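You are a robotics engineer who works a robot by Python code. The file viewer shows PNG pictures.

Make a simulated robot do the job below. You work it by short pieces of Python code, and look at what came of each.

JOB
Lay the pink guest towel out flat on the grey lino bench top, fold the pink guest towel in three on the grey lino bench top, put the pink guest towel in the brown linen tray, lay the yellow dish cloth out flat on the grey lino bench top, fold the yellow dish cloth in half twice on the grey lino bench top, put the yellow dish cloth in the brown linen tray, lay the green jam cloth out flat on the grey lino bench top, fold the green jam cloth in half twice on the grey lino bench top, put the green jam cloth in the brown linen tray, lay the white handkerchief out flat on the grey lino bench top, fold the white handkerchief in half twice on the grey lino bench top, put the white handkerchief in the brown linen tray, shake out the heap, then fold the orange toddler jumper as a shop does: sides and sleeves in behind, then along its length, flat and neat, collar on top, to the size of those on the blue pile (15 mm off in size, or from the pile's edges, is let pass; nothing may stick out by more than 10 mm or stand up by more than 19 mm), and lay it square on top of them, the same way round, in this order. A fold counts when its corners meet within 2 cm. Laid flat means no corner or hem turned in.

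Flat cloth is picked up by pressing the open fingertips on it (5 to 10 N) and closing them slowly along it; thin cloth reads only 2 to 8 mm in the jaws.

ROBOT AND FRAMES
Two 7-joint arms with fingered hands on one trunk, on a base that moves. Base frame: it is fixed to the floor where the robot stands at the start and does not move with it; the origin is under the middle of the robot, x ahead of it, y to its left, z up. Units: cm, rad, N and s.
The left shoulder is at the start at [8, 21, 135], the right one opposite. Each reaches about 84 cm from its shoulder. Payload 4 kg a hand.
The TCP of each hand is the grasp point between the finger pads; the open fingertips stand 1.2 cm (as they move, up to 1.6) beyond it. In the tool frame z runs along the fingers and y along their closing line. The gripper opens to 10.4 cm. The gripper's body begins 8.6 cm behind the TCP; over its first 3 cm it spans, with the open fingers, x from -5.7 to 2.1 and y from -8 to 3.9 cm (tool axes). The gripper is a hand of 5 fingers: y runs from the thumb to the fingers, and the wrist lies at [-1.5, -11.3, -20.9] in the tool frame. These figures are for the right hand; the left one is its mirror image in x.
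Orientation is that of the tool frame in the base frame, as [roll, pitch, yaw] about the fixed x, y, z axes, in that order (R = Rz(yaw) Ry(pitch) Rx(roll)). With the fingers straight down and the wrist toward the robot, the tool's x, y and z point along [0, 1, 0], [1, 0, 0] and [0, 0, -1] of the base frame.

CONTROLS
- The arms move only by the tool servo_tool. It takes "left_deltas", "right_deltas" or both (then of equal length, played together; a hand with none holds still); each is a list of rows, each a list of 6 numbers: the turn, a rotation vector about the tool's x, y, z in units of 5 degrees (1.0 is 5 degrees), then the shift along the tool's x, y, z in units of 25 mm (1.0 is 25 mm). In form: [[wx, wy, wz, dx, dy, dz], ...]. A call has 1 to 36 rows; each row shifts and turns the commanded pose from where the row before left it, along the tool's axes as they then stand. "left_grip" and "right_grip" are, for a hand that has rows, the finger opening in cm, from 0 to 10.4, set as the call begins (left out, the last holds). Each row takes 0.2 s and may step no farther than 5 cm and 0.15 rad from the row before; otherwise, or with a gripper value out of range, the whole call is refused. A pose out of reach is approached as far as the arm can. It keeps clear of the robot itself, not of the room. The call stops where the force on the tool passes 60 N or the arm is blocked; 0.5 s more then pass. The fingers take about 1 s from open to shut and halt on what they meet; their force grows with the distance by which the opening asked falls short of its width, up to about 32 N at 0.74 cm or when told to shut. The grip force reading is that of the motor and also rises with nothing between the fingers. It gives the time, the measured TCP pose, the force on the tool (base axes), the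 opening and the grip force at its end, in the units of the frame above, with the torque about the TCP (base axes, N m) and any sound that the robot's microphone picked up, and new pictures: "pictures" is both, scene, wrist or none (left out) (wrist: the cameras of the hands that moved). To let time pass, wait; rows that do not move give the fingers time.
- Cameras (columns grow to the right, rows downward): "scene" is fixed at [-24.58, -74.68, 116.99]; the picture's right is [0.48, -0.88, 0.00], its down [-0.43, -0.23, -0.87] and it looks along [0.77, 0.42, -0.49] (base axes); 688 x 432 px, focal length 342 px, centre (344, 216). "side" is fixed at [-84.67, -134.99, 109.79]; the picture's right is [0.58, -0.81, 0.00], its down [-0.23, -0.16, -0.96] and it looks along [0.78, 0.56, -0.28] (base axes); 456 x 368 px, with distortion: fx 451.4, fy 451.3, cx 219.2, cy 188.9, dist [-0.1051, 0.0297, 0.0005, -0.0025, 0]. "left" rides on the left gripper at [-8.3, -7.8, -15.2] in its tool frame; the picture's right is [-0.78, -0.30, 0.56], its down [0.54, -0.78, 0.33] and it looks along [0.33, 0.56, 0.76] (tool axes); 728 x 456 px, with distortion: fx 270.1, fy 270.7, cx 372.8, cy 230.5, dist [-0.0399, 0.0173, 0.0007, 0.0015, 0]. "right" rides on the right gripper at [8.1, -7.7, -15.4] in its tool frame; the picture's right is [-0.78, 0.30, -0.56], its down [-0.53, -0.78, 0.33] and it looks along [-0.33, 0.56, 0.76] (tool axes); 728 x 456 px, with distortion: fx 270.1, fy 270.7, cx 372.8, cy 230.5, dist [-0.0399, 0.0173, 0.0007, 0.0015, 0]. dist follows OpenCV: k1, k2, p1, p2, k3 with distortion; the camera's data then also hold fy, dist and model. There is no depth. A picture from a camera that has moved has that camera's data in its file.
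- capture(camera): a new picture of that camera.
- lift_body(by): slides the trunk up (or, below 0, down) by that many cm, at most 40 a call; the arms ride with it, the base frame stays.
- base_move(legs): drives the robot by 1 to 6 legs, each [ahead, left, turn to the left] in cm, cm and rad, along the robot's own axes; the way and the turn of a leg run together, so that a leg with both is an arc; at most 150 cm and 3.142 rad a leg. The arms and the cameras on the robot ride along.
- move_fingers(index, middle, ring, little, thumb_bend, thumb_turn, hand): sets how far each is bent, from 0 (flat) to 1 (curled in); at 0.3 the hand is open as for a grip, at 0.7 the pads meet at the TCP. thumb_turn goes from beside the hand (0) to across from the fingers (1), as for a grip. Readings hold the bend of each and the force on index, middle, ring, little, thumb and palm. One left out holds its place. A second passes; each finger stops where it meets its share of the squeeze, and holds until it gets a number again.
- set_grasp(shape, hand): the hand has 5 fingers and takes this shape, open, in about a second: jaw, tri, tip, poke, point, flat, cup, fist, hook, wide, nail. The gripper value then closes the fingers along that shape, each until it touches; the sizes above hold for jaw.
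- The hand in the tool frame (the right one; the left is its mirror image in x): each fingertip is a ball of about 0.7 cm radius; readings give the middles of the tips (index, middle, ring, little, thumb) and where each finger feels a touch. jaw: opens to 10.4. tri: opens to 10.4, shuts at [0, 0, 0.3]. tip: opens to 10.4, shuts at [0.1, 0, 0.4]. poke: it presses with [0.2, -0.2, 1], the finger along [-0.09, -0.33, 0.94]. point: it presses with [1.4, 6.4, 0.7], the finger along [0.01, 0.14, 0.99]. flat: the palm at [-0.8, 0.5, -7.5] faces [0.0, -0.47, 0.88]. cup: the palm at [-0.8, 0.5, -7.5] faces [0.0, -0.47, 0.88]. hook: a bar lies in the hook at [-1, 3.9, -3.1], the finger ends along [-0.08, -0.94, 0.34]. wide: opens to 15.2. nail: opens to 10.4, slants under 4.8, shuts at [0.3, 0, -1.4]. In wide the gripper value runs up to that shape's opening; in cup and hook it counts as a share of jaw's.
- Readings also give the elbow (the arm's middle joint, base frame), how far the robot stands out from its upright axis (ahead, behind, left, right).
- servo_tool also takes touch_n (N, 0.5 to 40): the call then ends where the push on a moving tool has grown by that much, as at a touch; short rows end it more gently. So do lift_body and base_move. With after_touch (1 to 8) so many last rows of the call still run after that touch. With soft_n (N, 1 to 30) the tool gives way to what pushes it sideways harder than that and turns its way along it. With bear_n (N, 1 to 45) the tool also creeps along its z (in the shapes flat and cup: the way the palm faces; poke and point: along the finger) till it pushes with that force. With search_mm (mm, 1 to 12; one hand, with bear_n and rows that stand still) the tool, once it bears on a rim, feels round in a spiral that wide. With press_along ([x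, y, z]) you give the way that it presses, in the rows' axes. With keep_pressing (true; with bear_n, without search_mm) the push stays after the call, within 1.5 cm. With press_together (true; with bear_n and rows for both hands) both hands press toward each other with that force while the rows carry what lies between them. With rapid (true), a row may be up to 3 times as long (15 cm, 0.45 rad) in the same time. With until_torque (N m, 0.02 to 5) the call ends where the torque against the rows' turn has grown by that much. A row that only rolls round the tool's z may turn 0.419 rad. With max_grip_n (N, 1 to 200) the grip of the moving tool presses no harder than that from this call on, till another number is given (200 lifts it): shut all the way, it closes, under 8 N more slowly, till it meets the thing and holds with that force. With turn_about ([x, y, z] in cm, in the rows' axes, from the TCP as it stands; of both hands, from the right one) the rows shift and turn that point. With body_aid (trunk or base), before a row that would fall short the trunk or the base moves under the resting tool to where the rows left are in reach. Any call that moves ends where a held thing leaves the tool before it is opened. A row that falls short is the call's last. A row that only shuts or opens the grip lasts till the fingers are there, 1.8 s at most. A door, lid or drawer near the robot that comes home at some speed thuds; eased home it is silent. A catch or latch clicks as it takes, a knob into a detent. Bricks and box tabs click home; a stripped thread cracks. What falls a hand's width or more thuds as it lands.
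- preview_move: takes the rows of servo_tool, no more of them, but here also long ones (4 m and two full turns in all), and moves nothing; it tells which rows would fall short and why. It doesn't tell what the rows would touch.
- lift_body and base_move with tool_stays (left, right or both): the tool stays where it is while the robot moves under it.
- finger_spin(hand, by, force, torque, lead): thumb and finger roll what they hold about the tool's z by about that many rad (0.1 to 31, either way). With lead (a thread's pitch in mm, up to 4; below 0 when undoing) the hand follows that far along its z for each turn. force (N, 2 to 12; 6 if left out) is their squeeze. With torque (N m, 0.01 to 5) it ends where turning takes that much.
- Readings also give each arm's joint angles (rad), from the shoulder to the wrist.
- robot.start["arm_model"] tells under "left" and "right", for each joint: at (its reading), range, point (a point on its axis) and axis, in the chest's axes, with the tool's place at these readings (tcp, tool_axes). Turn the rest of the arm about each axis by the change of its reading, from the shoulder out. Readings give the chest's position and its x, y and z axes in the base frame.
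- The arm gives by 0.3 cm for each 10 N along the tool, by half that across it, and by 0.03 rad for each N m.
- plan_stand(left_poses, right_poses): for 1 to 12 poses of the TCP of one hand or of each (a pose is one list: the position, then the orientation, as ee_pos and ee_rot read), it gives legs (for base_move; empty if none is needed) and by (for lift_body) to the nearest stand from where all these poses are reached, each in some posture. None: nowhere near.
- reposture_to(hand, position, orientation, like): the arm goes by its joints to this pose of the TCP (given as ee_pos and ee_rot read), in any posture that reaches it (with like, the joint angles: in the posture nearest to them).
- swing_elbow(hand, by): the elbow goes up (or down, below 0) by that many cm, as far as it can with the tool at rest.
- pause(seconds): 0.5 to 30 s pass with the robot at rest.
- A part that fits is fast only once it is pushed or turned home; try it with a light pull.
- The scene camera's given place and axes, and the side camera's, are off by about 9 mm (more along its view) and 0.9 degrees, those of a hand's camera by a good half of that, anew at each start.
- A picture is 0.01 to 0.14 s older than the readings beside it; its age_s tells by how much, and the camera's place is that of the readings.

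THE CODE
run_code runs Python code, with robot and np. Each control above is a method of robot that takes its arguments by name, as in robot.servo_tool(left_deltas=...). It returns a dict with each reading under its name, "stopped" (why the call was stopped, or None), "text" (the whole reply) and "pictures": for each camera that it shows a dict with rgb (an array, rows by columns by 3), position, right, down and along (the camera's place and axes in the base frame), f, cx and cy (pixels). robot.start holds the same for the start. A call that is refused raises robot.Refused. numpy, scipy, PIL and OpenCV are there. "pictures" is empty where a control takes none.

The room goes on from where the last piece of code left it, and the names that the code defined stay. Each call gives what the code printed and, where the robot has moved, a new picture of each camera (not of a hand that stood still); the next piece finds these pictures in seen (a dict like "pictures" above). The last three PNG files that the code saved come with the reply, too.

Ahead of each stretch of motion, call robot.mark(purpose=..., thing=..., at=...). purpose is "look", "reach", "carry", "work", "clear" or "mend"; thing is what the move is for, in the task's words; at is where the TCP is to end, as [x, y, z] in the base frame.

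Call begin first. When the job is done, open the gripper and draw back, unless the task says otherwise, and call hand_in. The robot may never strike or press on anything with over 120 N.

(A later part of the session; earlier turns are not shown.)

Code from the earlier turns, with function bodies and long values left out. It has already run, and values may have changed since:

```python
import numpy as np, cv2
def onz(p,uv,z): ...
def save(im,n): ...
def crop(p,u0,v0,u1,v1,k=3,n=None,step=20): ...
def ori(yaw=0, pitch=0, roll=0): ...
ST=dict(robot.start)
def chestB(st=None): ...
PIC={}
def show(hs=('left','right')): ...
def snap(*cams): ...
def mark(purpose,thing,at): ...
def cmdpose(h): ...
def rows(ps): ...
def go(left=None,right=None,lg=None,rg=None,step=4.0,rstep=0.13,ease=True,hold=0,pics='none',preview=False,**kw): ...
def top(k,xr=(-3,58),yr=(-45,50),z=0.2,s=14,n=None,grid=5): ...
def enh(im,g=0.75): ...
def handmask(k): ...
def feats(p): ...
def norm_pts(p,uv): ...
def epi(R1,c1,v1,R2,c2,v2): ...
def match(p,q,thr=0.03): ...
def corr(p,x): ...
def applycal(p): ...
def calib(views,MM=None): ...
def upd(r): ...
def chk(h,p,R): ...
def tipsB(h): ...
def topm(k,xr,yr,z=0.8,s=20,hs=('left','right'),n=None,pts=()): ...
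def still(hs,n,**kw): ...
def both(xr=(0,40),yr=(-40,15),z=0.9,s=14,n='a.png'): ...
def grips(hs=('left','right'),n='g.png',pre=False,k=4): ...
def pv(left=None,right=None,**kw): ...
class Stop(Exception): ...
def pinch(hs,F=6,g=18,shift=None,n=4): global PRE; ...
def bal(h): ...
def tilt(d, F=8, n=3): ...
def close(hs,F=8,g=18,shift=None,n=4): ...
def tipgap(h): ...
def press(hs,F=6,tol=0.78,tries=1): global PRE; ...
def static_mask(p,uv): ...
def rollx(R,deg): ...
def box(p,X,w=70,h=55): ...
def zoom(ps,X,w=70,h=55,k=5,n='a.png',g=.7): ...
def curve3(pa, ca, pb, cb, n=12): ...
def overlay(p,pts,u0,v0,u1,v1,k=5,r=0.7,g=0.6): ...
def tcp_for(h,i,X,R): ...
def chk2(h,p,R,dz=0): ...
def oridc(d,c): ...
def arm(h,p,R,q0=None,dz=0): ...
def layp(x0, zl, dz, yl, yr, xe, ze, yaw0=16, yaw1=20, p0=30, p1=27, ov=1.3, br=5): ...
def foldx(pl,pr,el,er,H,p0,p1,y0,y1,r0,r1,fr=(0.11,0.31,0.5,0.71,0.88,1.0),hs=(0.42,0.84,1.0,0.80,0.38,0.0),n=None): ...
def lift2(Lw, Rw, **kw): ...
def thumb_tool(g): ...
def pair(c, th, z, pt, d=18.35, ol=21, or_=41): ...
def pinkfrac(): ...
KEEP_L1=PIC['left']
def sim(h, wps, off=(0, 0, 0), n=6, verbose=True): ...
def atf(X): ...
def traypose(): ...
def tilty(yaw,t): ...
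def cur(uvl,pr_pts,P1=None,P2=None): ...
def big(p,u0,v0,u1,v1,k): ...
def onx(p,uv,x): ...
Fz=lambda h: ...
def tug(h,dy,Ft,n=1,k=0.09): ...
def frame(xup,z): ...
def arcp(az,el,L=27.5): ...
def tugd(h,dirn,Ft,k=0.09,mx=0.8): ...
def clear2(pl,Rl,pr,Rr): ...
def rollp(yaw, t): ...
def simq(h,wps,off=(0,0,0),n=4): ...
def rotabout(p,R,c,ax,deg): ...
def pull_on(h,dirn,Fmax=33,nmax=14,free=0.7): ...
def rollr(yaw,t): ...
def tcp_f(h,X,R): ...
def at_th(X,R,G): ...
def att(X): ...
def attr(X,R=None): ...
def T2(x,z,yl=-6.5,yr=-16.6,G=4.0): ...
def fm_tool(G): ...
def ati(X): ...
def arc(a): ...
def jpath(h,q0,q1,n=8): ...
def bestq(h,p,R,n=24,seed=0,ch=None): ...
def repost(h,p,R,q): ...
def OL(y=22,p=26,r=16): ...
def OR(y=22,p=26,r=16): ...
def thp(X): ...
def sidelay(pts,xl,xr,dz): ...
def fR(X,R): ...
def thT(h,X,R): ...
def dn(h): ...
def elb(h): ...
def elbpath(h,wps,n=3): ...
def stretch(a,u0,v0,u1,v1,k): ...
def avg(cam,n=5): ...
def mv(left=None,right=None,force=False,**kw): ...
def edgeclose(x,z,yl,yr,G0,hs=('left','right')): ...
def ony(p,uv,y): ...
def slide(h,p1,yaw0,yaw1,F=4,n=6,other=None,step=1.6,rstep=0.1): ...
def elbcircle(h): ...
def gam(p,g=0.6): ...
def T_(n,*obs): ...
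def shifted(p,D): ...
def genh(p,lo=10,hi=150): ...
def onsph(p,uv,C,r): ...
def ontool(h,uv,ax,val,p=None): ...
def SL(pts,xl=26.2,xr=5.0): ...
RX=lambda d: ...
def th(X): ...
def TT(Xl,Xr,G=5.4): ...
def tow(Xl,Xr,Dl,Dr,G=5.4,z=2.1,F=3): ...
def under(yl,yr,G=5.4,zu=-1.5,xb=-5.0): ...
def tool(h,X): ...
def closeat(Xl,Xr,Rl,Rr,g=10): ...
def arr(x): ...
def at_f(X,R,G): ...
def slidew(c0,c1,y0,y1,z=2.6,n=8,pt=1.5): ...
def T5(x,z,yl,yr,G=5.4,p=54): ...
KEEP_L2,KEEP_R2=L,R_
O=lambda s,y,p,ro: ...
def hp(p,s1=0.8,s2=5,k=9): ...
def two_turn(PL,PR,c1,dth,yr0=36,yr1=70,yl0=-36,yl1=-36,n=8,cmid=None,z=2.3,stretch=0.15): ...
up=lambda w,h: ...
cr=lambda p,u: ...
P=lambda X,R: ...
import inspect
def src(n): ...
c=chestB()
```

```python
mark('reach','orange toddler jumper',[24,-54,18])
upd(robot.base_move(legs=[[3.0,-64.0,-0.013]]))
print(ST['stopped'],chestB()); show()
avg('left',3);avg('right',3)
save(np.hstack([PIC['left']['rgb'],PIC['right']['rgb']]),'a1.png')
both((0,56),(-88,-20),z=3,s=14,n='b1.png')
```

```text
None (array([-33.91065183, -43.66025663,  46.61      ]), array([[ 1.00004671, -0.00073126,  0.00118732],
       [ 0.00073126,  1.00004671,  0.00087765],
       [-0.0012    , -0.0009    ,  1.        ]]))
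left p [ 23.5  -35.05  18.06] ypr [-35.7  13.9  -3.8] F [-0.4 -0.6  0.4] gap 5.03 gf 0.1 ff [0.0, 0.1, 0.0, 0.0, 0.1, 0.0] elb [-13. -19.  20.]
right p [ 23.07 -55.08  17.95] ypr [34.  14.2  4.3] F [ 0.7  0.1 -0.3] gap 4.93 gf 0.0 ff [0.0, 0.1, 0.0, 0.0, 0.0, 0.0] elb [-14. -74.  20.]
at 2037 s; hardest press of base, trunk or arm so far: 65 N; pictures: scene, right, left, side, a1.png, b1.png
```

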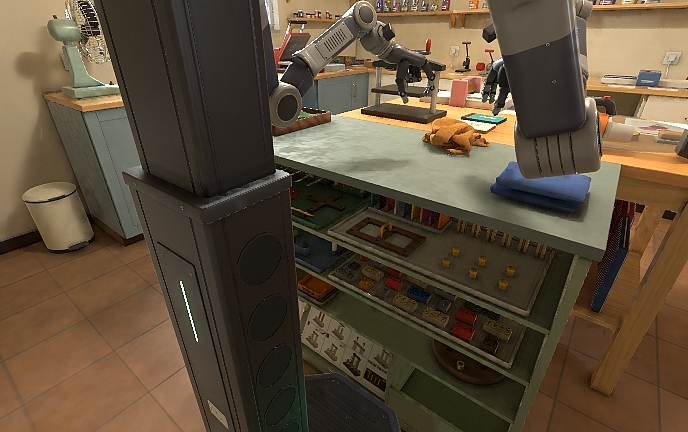

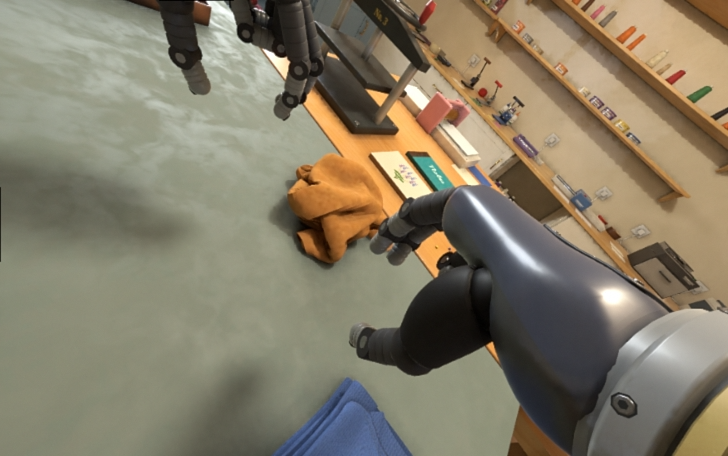

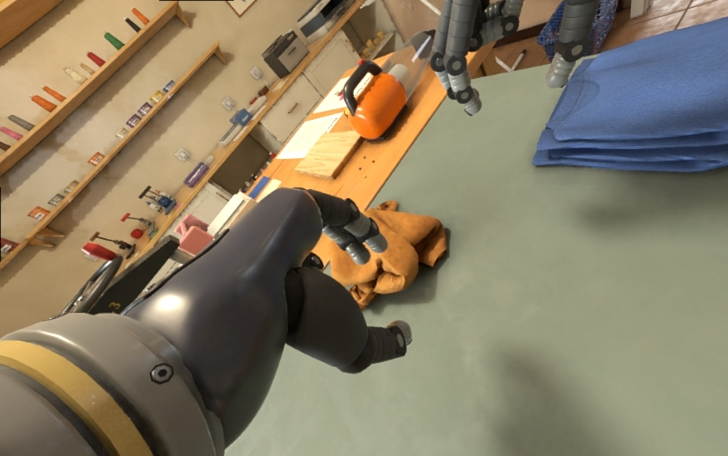

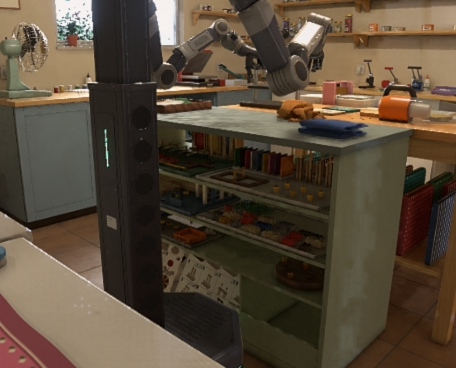

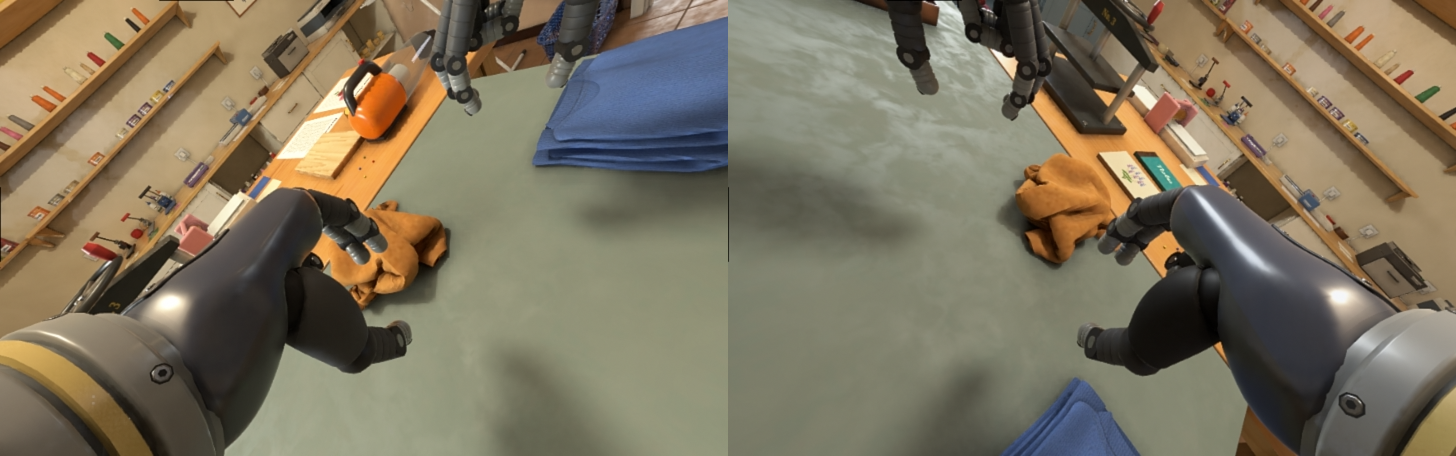

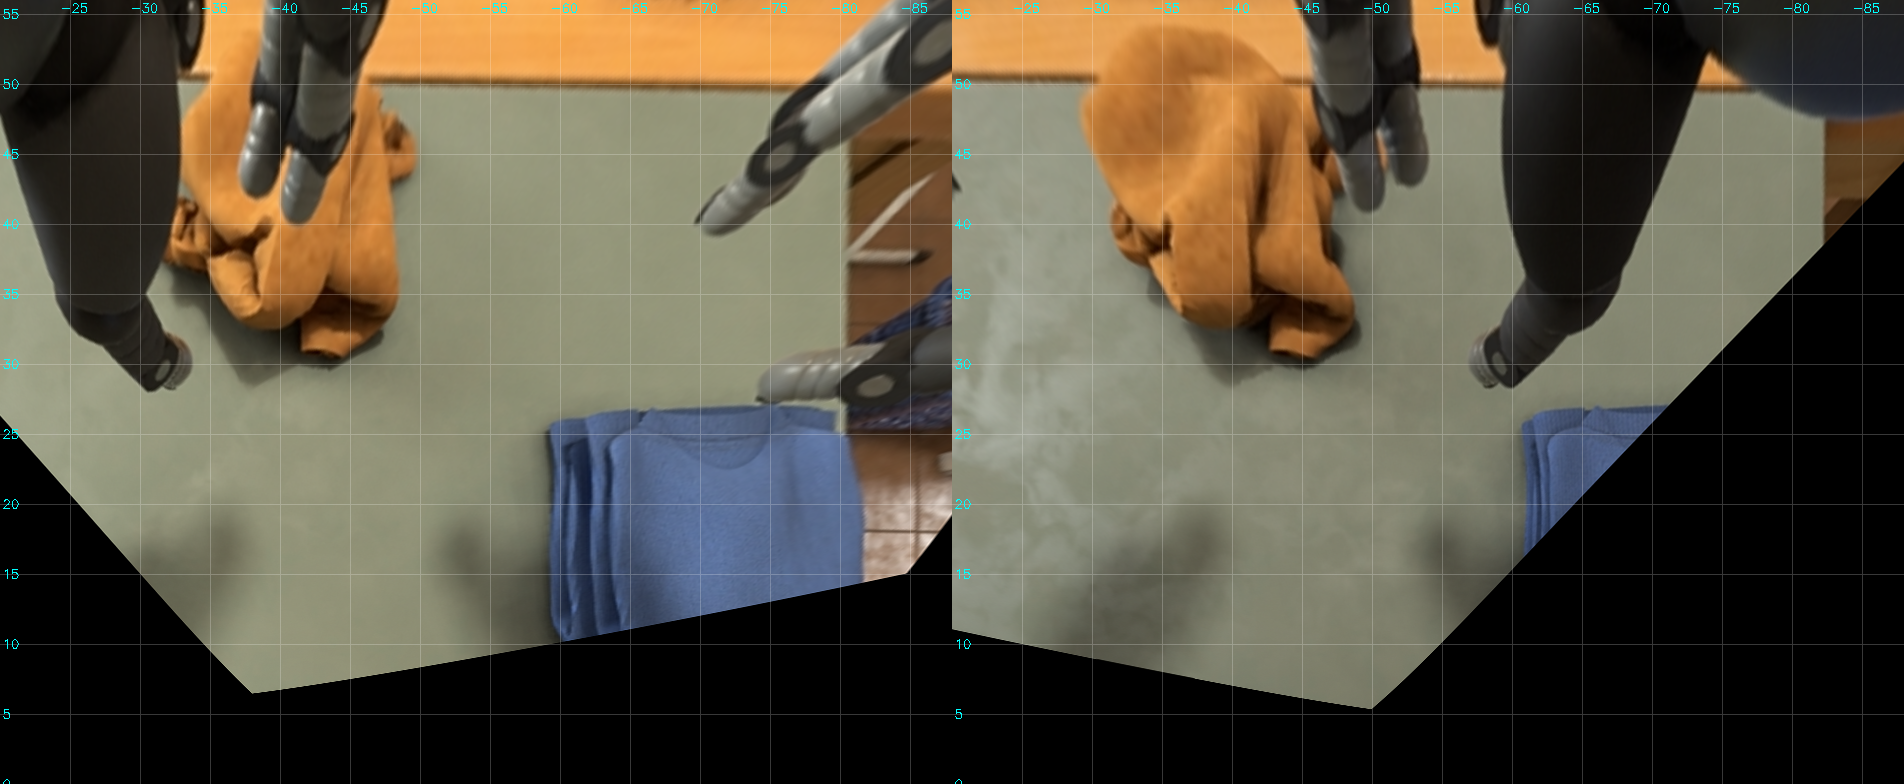

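```python
avg('left',8);avg('right',8)
J_L0=PIC['left'];J_R0=PIC['right']
crop(PIC['right'],275,140,400,275,k=9,n='a1.png')
crop(PIC['left'],315,190,460,320,k=9,n='b1.png')
crop(PIC['left'],520,10,728,185,k=8,n='c1.png')
```

```text
at 2037 s; hardest press of base, trunk or arm so far: 65 N; pictures: a1.png, b1.png, c1.png
```

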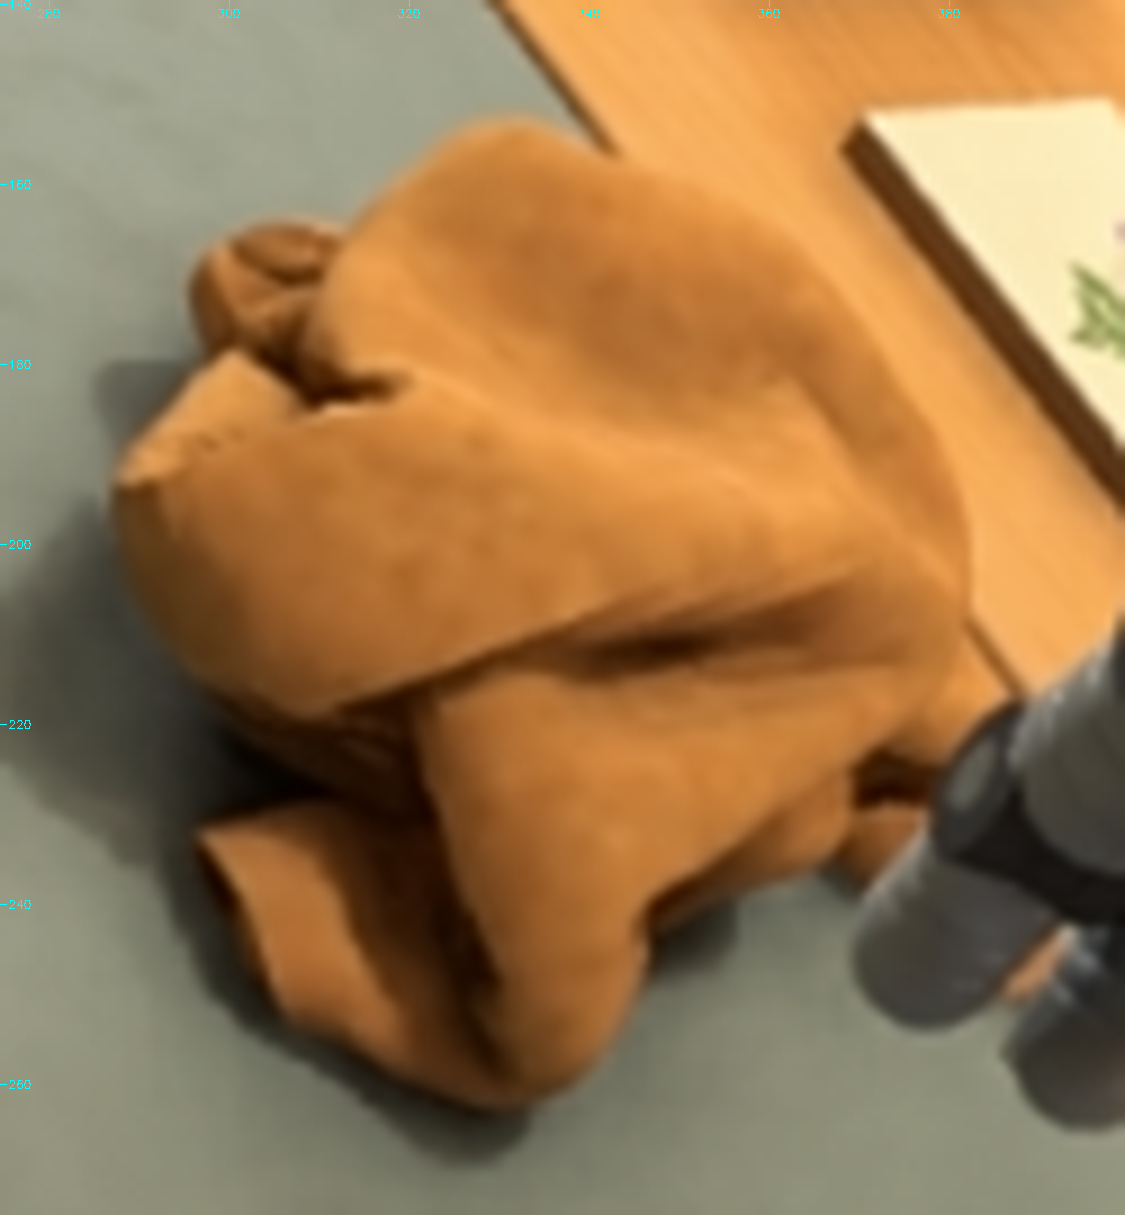

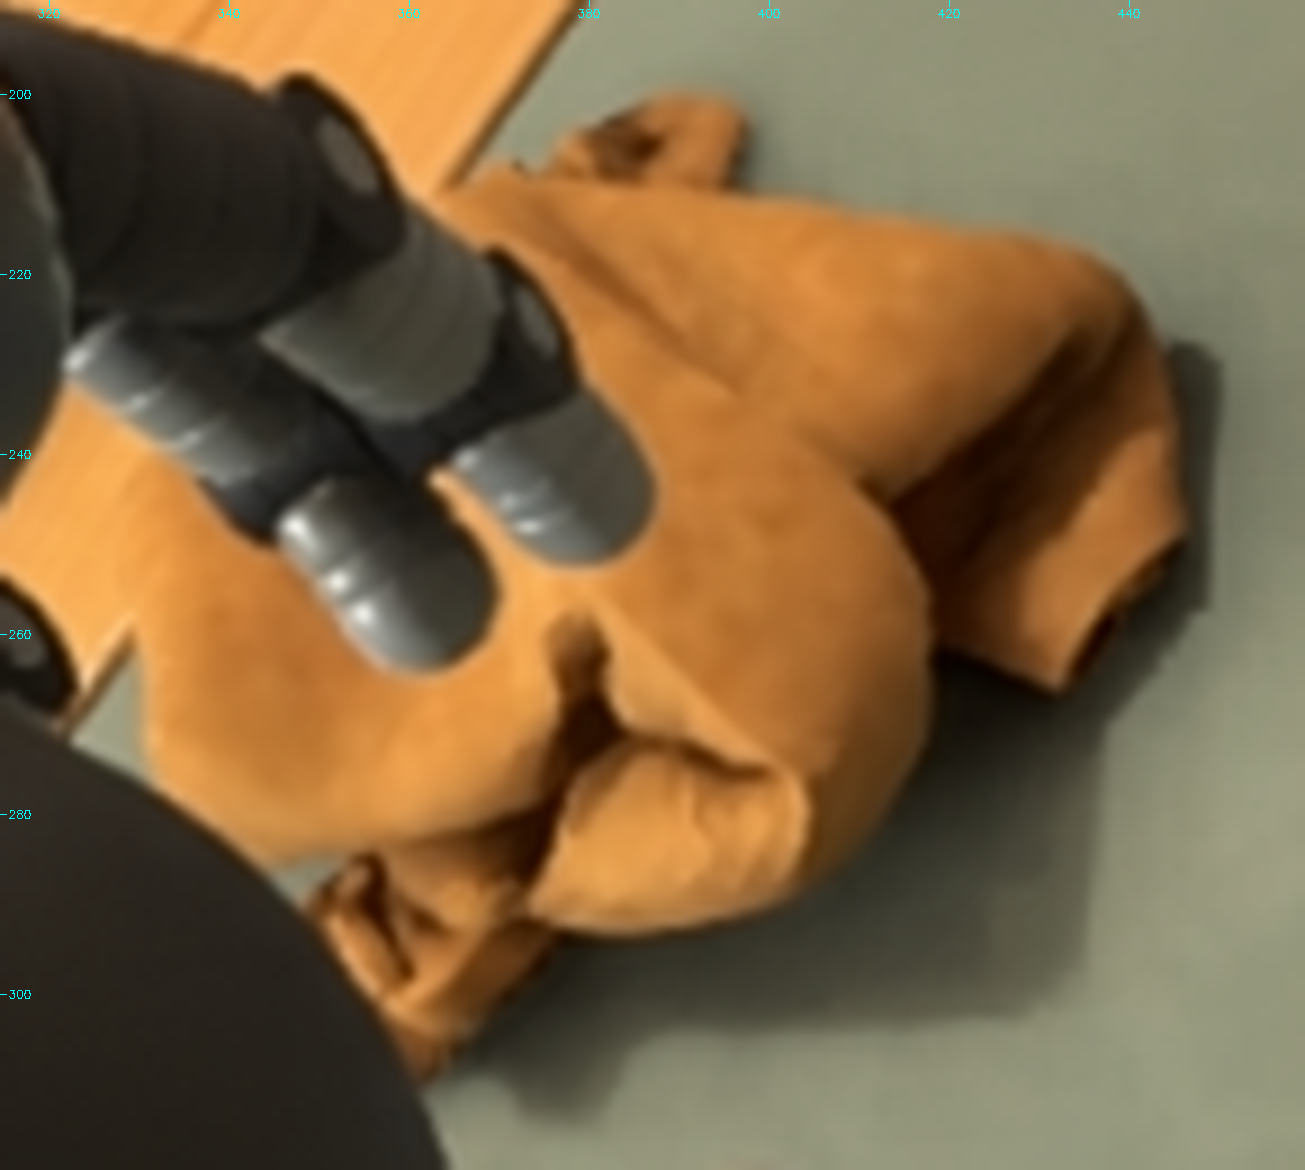

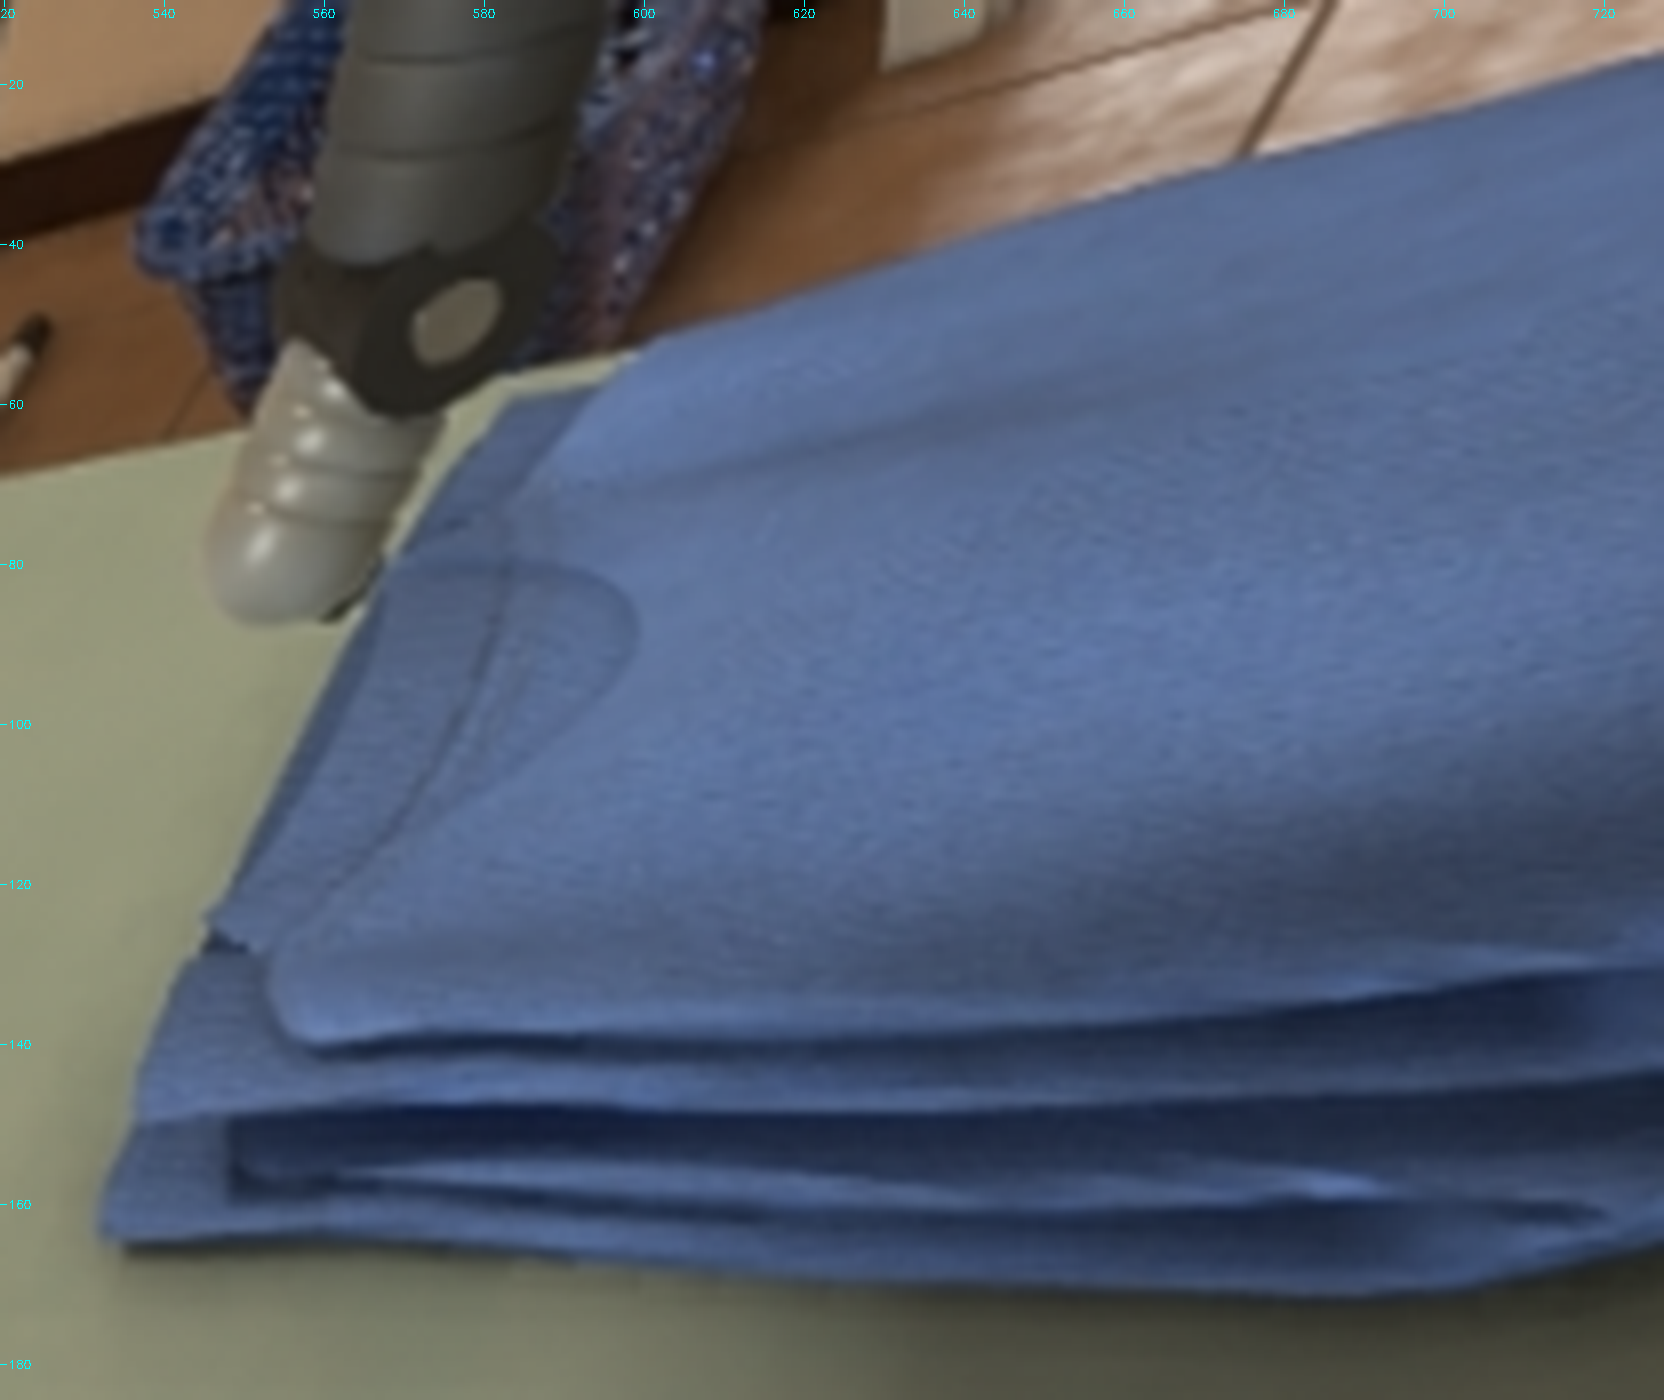

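```python
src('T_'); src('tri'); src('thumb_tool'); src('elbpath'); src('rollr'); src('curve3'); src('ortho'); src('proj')
T_('cuffL',(J_R0,(297,232)),(J_L0,(432,266)))
T_('cuffR',(J_R0,(307,253)),(J_L0,(446,249)))
T_('tipA',(J_R0,(300.5,178.5)),(J_L0,(373,290)))
T_('tipB',(J_R0,(287.5,192)),(J_L0,(403.5,277)))
T_('notch',(J_R0,(320,181.5)),(J_L0,(379,258)))
crop(J_R0,265,365,425,456,k=9,n='a1.png')
```

```text
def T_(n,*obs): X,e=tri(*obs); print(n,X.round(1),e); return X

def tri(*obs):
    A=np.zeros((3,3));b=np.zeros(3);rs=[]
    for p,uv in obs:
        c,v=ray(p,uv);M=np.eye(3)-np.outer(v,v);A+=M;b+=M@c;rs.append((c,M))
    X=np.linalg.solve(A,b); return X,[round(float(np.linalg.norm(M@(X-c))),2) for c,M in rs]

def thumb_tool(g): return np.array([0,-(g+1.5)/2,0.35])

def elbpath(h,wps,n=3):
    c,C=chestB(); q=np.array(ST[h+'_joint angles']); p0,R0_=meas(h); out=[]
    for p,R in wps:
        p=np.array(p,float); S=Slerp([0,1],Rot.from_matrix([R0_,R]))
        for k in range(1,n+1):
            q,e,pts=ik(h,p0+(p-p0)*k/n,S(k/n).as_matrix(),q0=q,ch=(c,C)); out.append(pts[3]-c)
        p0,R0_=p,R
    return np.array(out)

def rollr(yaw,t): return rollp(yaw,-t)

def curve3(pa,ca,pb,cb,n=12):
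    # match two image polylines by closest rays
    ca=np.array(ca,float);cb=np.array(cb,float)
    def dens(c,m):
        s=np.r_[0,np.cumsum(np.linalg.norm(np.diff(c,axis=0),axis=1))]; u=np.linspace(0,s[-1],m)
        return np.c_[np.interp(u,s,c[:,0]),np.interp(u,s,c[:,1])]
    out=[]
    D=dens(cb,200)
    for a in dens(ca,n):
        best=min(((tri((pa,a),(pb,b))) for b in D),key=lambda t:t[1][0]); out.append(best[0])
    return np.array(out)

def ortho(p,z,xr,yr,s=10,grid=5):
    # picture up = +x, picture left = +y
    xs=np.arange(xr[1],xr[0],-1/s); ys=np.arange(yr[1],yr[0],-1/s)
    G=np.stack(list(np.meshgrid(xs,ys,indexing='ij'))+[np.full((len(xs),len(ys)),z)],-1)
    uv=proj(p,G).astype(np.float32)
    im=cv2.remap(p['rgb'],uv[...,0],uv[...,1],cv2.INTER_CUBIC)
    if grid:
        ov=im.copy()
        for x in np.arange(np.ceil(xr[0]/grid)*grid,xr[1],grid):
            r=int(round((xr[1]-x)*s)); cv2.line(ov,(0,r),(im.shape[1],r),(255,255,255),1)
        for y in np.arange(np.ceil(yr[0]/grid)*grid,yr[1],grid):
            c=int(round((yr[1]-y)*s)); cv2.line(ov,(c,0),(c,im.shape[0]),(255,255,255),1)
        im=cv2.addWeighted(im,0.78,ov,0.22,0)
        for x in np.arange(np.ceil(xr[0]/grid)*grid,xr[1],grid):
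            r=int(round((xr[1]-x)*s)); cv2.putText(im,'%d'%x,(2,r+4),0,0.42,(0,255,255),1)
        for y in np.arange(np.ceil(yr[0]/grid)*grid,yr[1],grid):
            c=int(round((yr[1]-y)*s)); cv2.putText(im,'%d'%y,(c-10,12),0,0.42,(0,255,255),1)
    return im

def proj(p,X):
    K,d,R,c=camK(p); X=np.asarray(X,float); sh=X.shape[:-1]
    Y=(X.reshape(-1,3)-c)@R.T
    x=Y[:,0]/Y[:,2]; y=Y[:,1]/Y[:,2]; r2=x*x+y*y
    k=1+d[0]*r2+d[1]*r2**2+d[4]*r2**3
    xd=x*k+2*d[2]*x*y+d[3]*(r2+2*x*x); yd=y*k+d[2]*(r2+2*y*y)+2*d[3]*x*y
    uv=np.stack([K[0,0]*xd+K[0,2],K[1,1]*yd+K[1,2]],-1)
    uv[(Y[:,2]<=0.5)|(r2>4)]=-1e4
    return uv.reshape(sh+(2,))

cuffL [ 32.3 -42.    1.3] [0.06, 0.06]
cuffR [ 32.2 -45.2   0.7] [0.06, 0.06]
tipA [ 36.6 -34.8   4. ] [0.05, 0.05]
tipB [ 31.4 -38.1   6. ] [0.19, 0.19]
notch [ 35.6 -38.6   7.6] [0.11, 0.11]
at 2037 s; hardest press of base, trunk or arm so far: 65 N; pictures: a1.png
```

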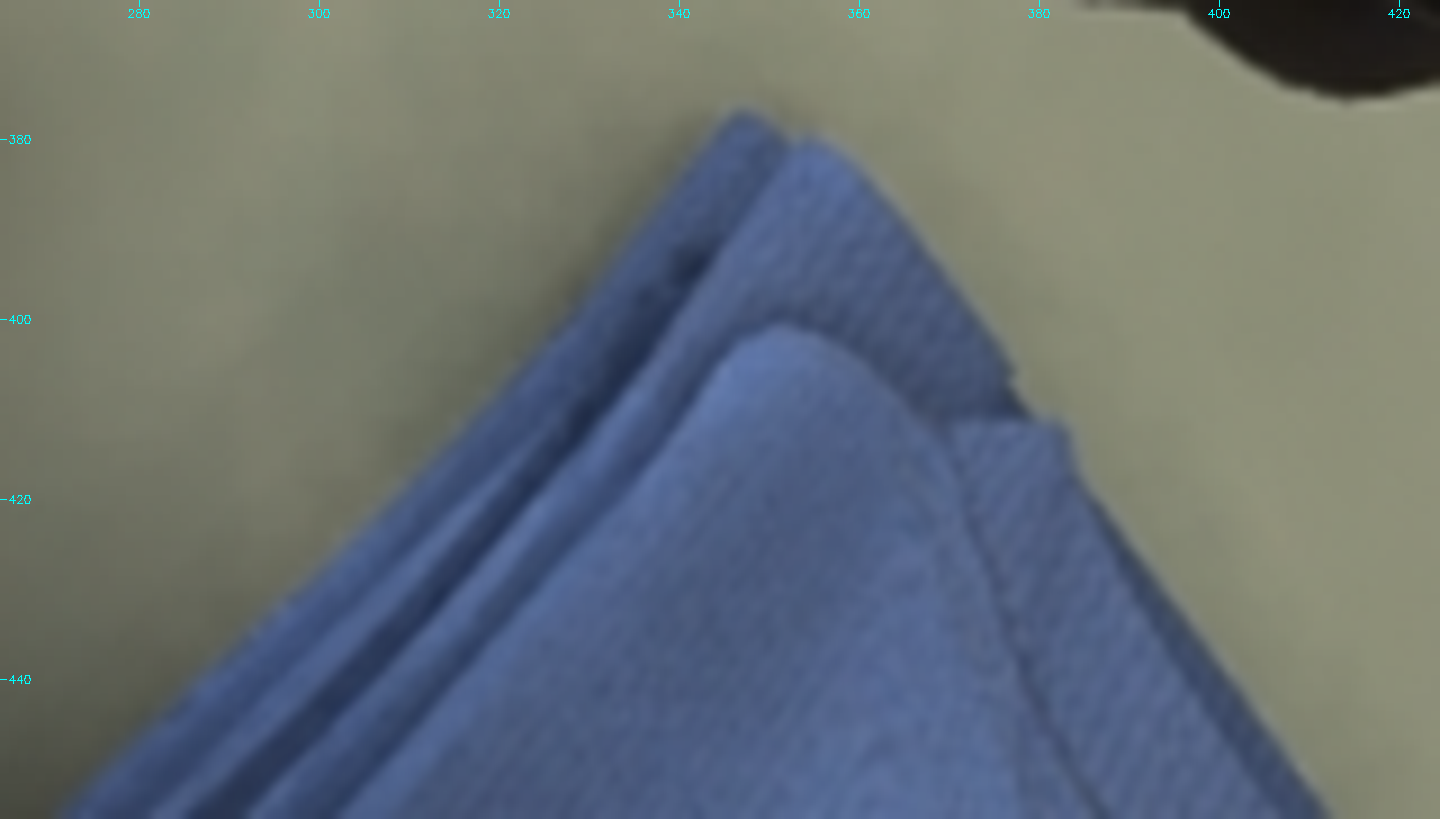

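```python
T_('hem0',(J_R0,(347,376.5)),(J_L0,(532.5,164)))
T_('hem1',(J_R0,(354,380)),(J_L0,(536.5,149)))
T_('collarL',(J_R0,(382,411.5)),(J_L0,(545,124)))
T_('shL',(J_R0,(350,401)),(J_L0,(556,137)))
for z in(4,4.5,5,5.5): print(z,onz(J_L0,(584,59.5),z).round(1),onz(J_L0,(598,54),z).round(1),onz(J_L0,(728,16),z).round(1),onz(J_L0,(728,130),z).round(1))
crop(KEEP_L2,480,0,728,160,k=7,n='a1.png')
save(np.hstack([top(KEEP_L2,(0,32),(-86,-54),z=5,s=28,grid=2),top(J_L0,(0,32),(-86,-54),z=5,s=28,grid=2)]),'b1.png')
print(KEEP_L2['position'],J_L0['position'])
```

```text
hem0 [ 26.8 -61.    1.1] [0.08, 0.08]
hem1 [ 25.9 -61.3   3.6] [0.01, 0.01]
collarL [ 26.4 -65.6   3.9] [0.02, 0.02]
shL [ 23.7 -62.2   4.8] [0.06, 0.06]
4 [ 26. -78.   4.] [ 24.5 -78.6   4. ] [ 14.2 -79.9   4. ] [ 10.9 -63.3   4. ]
4.5 [ 25.7 -77.3   4.5] [ 24.3 -77.8   4.5] [ 14.2 -79.1   4.5] [ 10.9 -62.8   4.5]
5 [ 25.4 -76.5   5. ] [ 24.  -77.1   5. ] [ 14.1 -78.3   5. ] [ 10.9 -62.2   5. ]
5.5 [ 25.1 -75.7   5.5] [ 23.8 -76.3   5.5] [ 14.  -77.5   5.5] [ 10.9 -61.7   5.5]
[  3.01958527 -30.83359111  31.0499788 ] [ 10.44092204 -34.2386656   32.07727736]
at 2037 s; hardest press of base, trunk or arm so far: 65 N; pictures: a1.png, b1.png
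```

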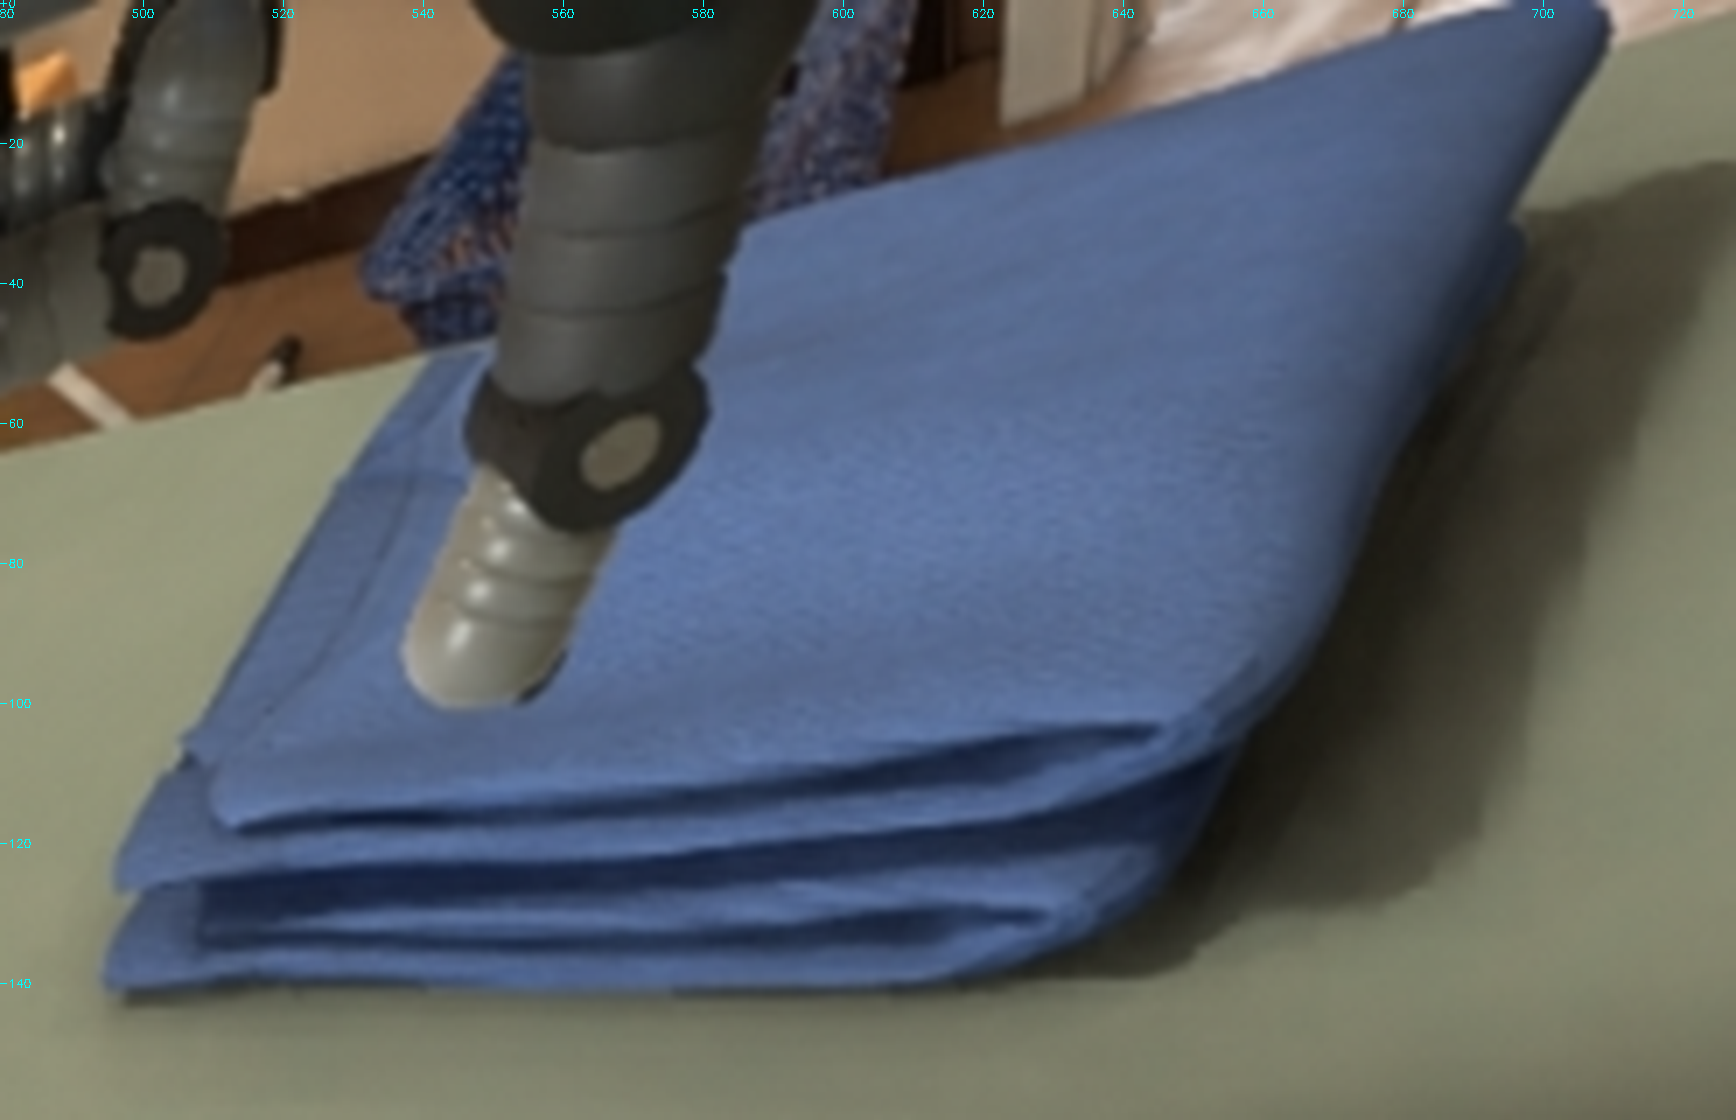

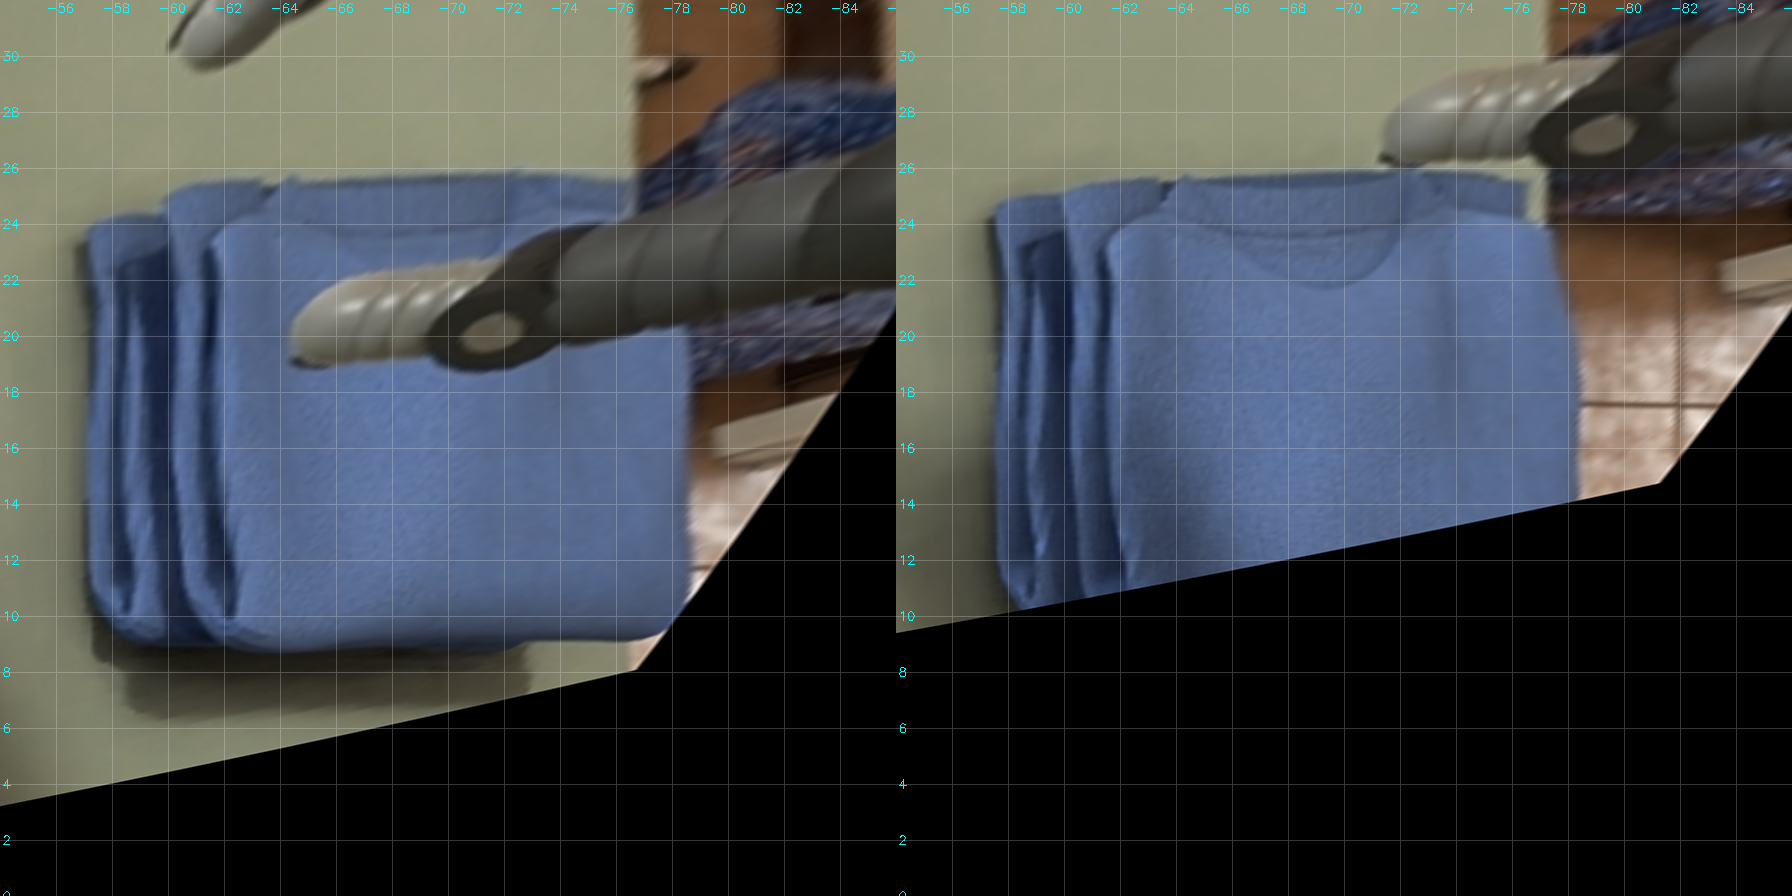

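```python
for yw,ro in((70,20),(70,-20),(60,20),(75,25)):
    R=ori(yw,0,ro); print(yw,ro,R.round(2).tolist())
R=ori(72,0,20)
print(ST['right_fingertips'])
print(pv(right=[([30,-46,11],R),([33.3,-43.7,2.2],R)]))
print(elbpath('right',[([30,-46,11],R),([33.3,-43.7,2.2],R)]).round(0))
print(robot.start['arm_model']['right'].keys() if hasattr(robot.start['arm_model']['right'],'keys') else robot.start['arm_model']['right'])
print({k:v for k,v in ST.items() if 'trunk' in k or 'lift' in k or 'stand' in k or 'body' in k})
```

```text
70 20 [[-0.88, 0.34, -0.32], [0.32, 0.94, 0.12], [0.34, 0.0, -0.94]]
70 -20 [[-0.88, 0.34, 0.32], [0.32, 0.94, -0.12], [-0.34, 0.0, -0.94]]
60 20 [[-0.81, 0.5, -0.3], [0.47, 0.87, 0.17], [0.34, 0.0, -0.94]]
75 25 [[-0.88, 0.26, -0.41], [0.23, 0.97, 0.11], [0.42, 0.0, -0.91]]
[[0.89, 3.26, 0.37], [-0.88, 3.13, 0.46], [-2.56, -0.72, -5.57], [-3.61, -0.76, -6.21], [0.01, -3.41, 0.35]]
PREVIEW: right hand would fall short: row 7, 8, 9, 10 (row 7: joint 4 at its end (1 is at the shoulder); short by 2.6 cm and 0.087 rad; no clear posture reaches the last pose from here; it does with the base 10.0 cm ahead and 0.0 to the left and the trunk moved by -15.0; with body_aid the robot looks for a place from which the rows are in reach)
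False
[[ 26. -30. -23.]
 [ 32. -26. -18.]
 [ 36. -19. -10.]
 [ 36. -18. -11.]
 [ 35. -16. -12.]
 [ 35. -15. -11.]]
dict_keys(['at', 'range', 'point', 'axis', 'slides', 'tcp', 'tool_axes'])
{'trunk travel left (down, up)': [-69.0, 15.0], 'stands out': [63.3, 27.0, 29.7, 36.2], 'hardest press of base, trunk or arm so far': '65 N'}
at 2037 s; hardest press of base, trunk or arm so far: 65 N; pictures: scene, side
```

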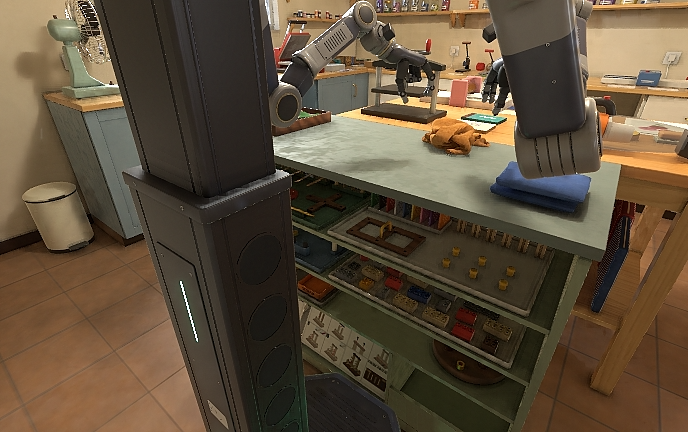

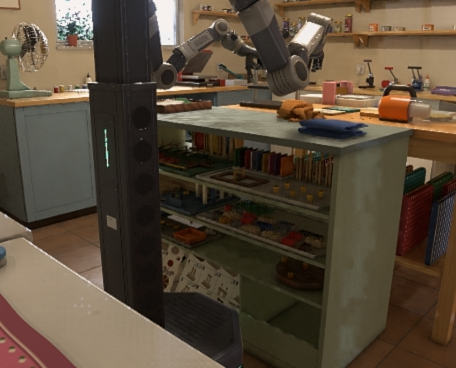

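```python
for yw,ro in((70,-20),(60,-20),(70,-26)):
    R=ori(yw,0,ro)
    print(yw,ro,pv(right=[([29,-46,11],R),([33.3,-43.7,2.0],R)]))
    print(elbpath('right',[([30,-46,11],R),([33.3,-43.7,2.2],R)]).round(0)[-1])
```

```text
70 -20 True
[ 31. -21. -19.]
60 -20 True
[ 31. -22. -20.]
70 -26 True
[ 30. -23. -20.]
at 2037 s; hardest press of base, trunk or arm so far: 65 N; pictures: scene, side
```

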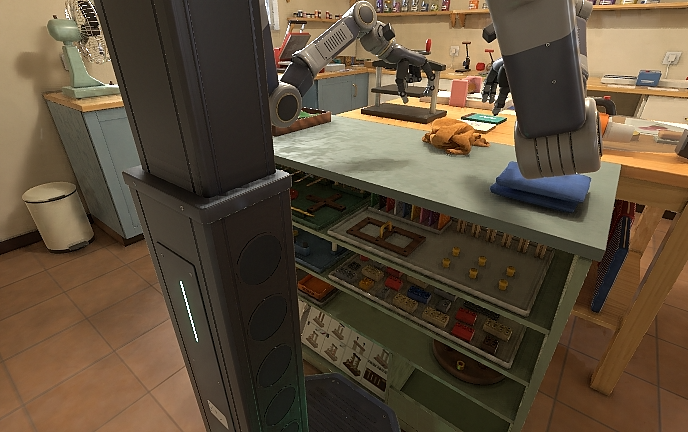

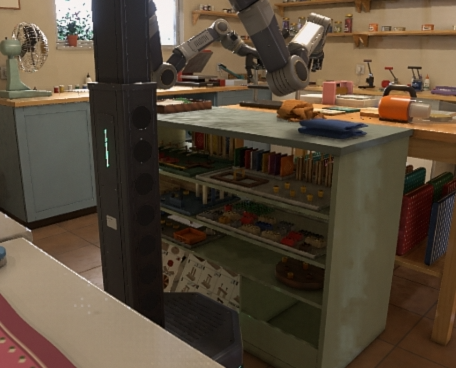

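```python
J='orange toddler jumper'
Rg=ori(72,0,-20)
mark('reach',J,[33.3,-44,2])
mv(right=[([25,-49,11],ori(58,5,-11)),([29,-44.4,4.0],Rg)],left=[([22,-29,18],ori(-40,14,-4)),([21,-25,17],ori(-42,14,-4))],rg=4.8)
avg('left',3);avg('right',3);show()
print(tipsB('right').round(1))
save(np.hstack([PIC['left']['rgb'],PIC['right']['rgb']]),'a1.png')
```

```text
left p [ 20.99 -25.23  16.97] ypr [-41.8  14.   -4. ] F [-0.4  0.  -0.7] gap 5.03 gf 0.1 ff [0.1, 0.0, 0.1, 0.0, 0.0, 0.1] elb [-15. -17.  20.]
right p [ 29.06 -44.59   4.02] ypr [ 72.   -0.2 -20.1] F [-0.5  0.8 -0.1] gap 4.82 gf 0.1 ff [0.0, 0.0, 0.0, 0.0, 0.0, 0.0] elb [ -6. -69.  25.]
[[ 29.3 -41.4   3.3]
 [ 30.9 -41.9   3.9]
 [ 29.3 -45.4  10.1]
 [ 30.  -45.7  11.1]
 [ 28.1 -47.7   3.8]]
at 2039 s; hardest press of base, trunk or arm so far: 65 N; pictures: scene, right, left, side, a1.png
```

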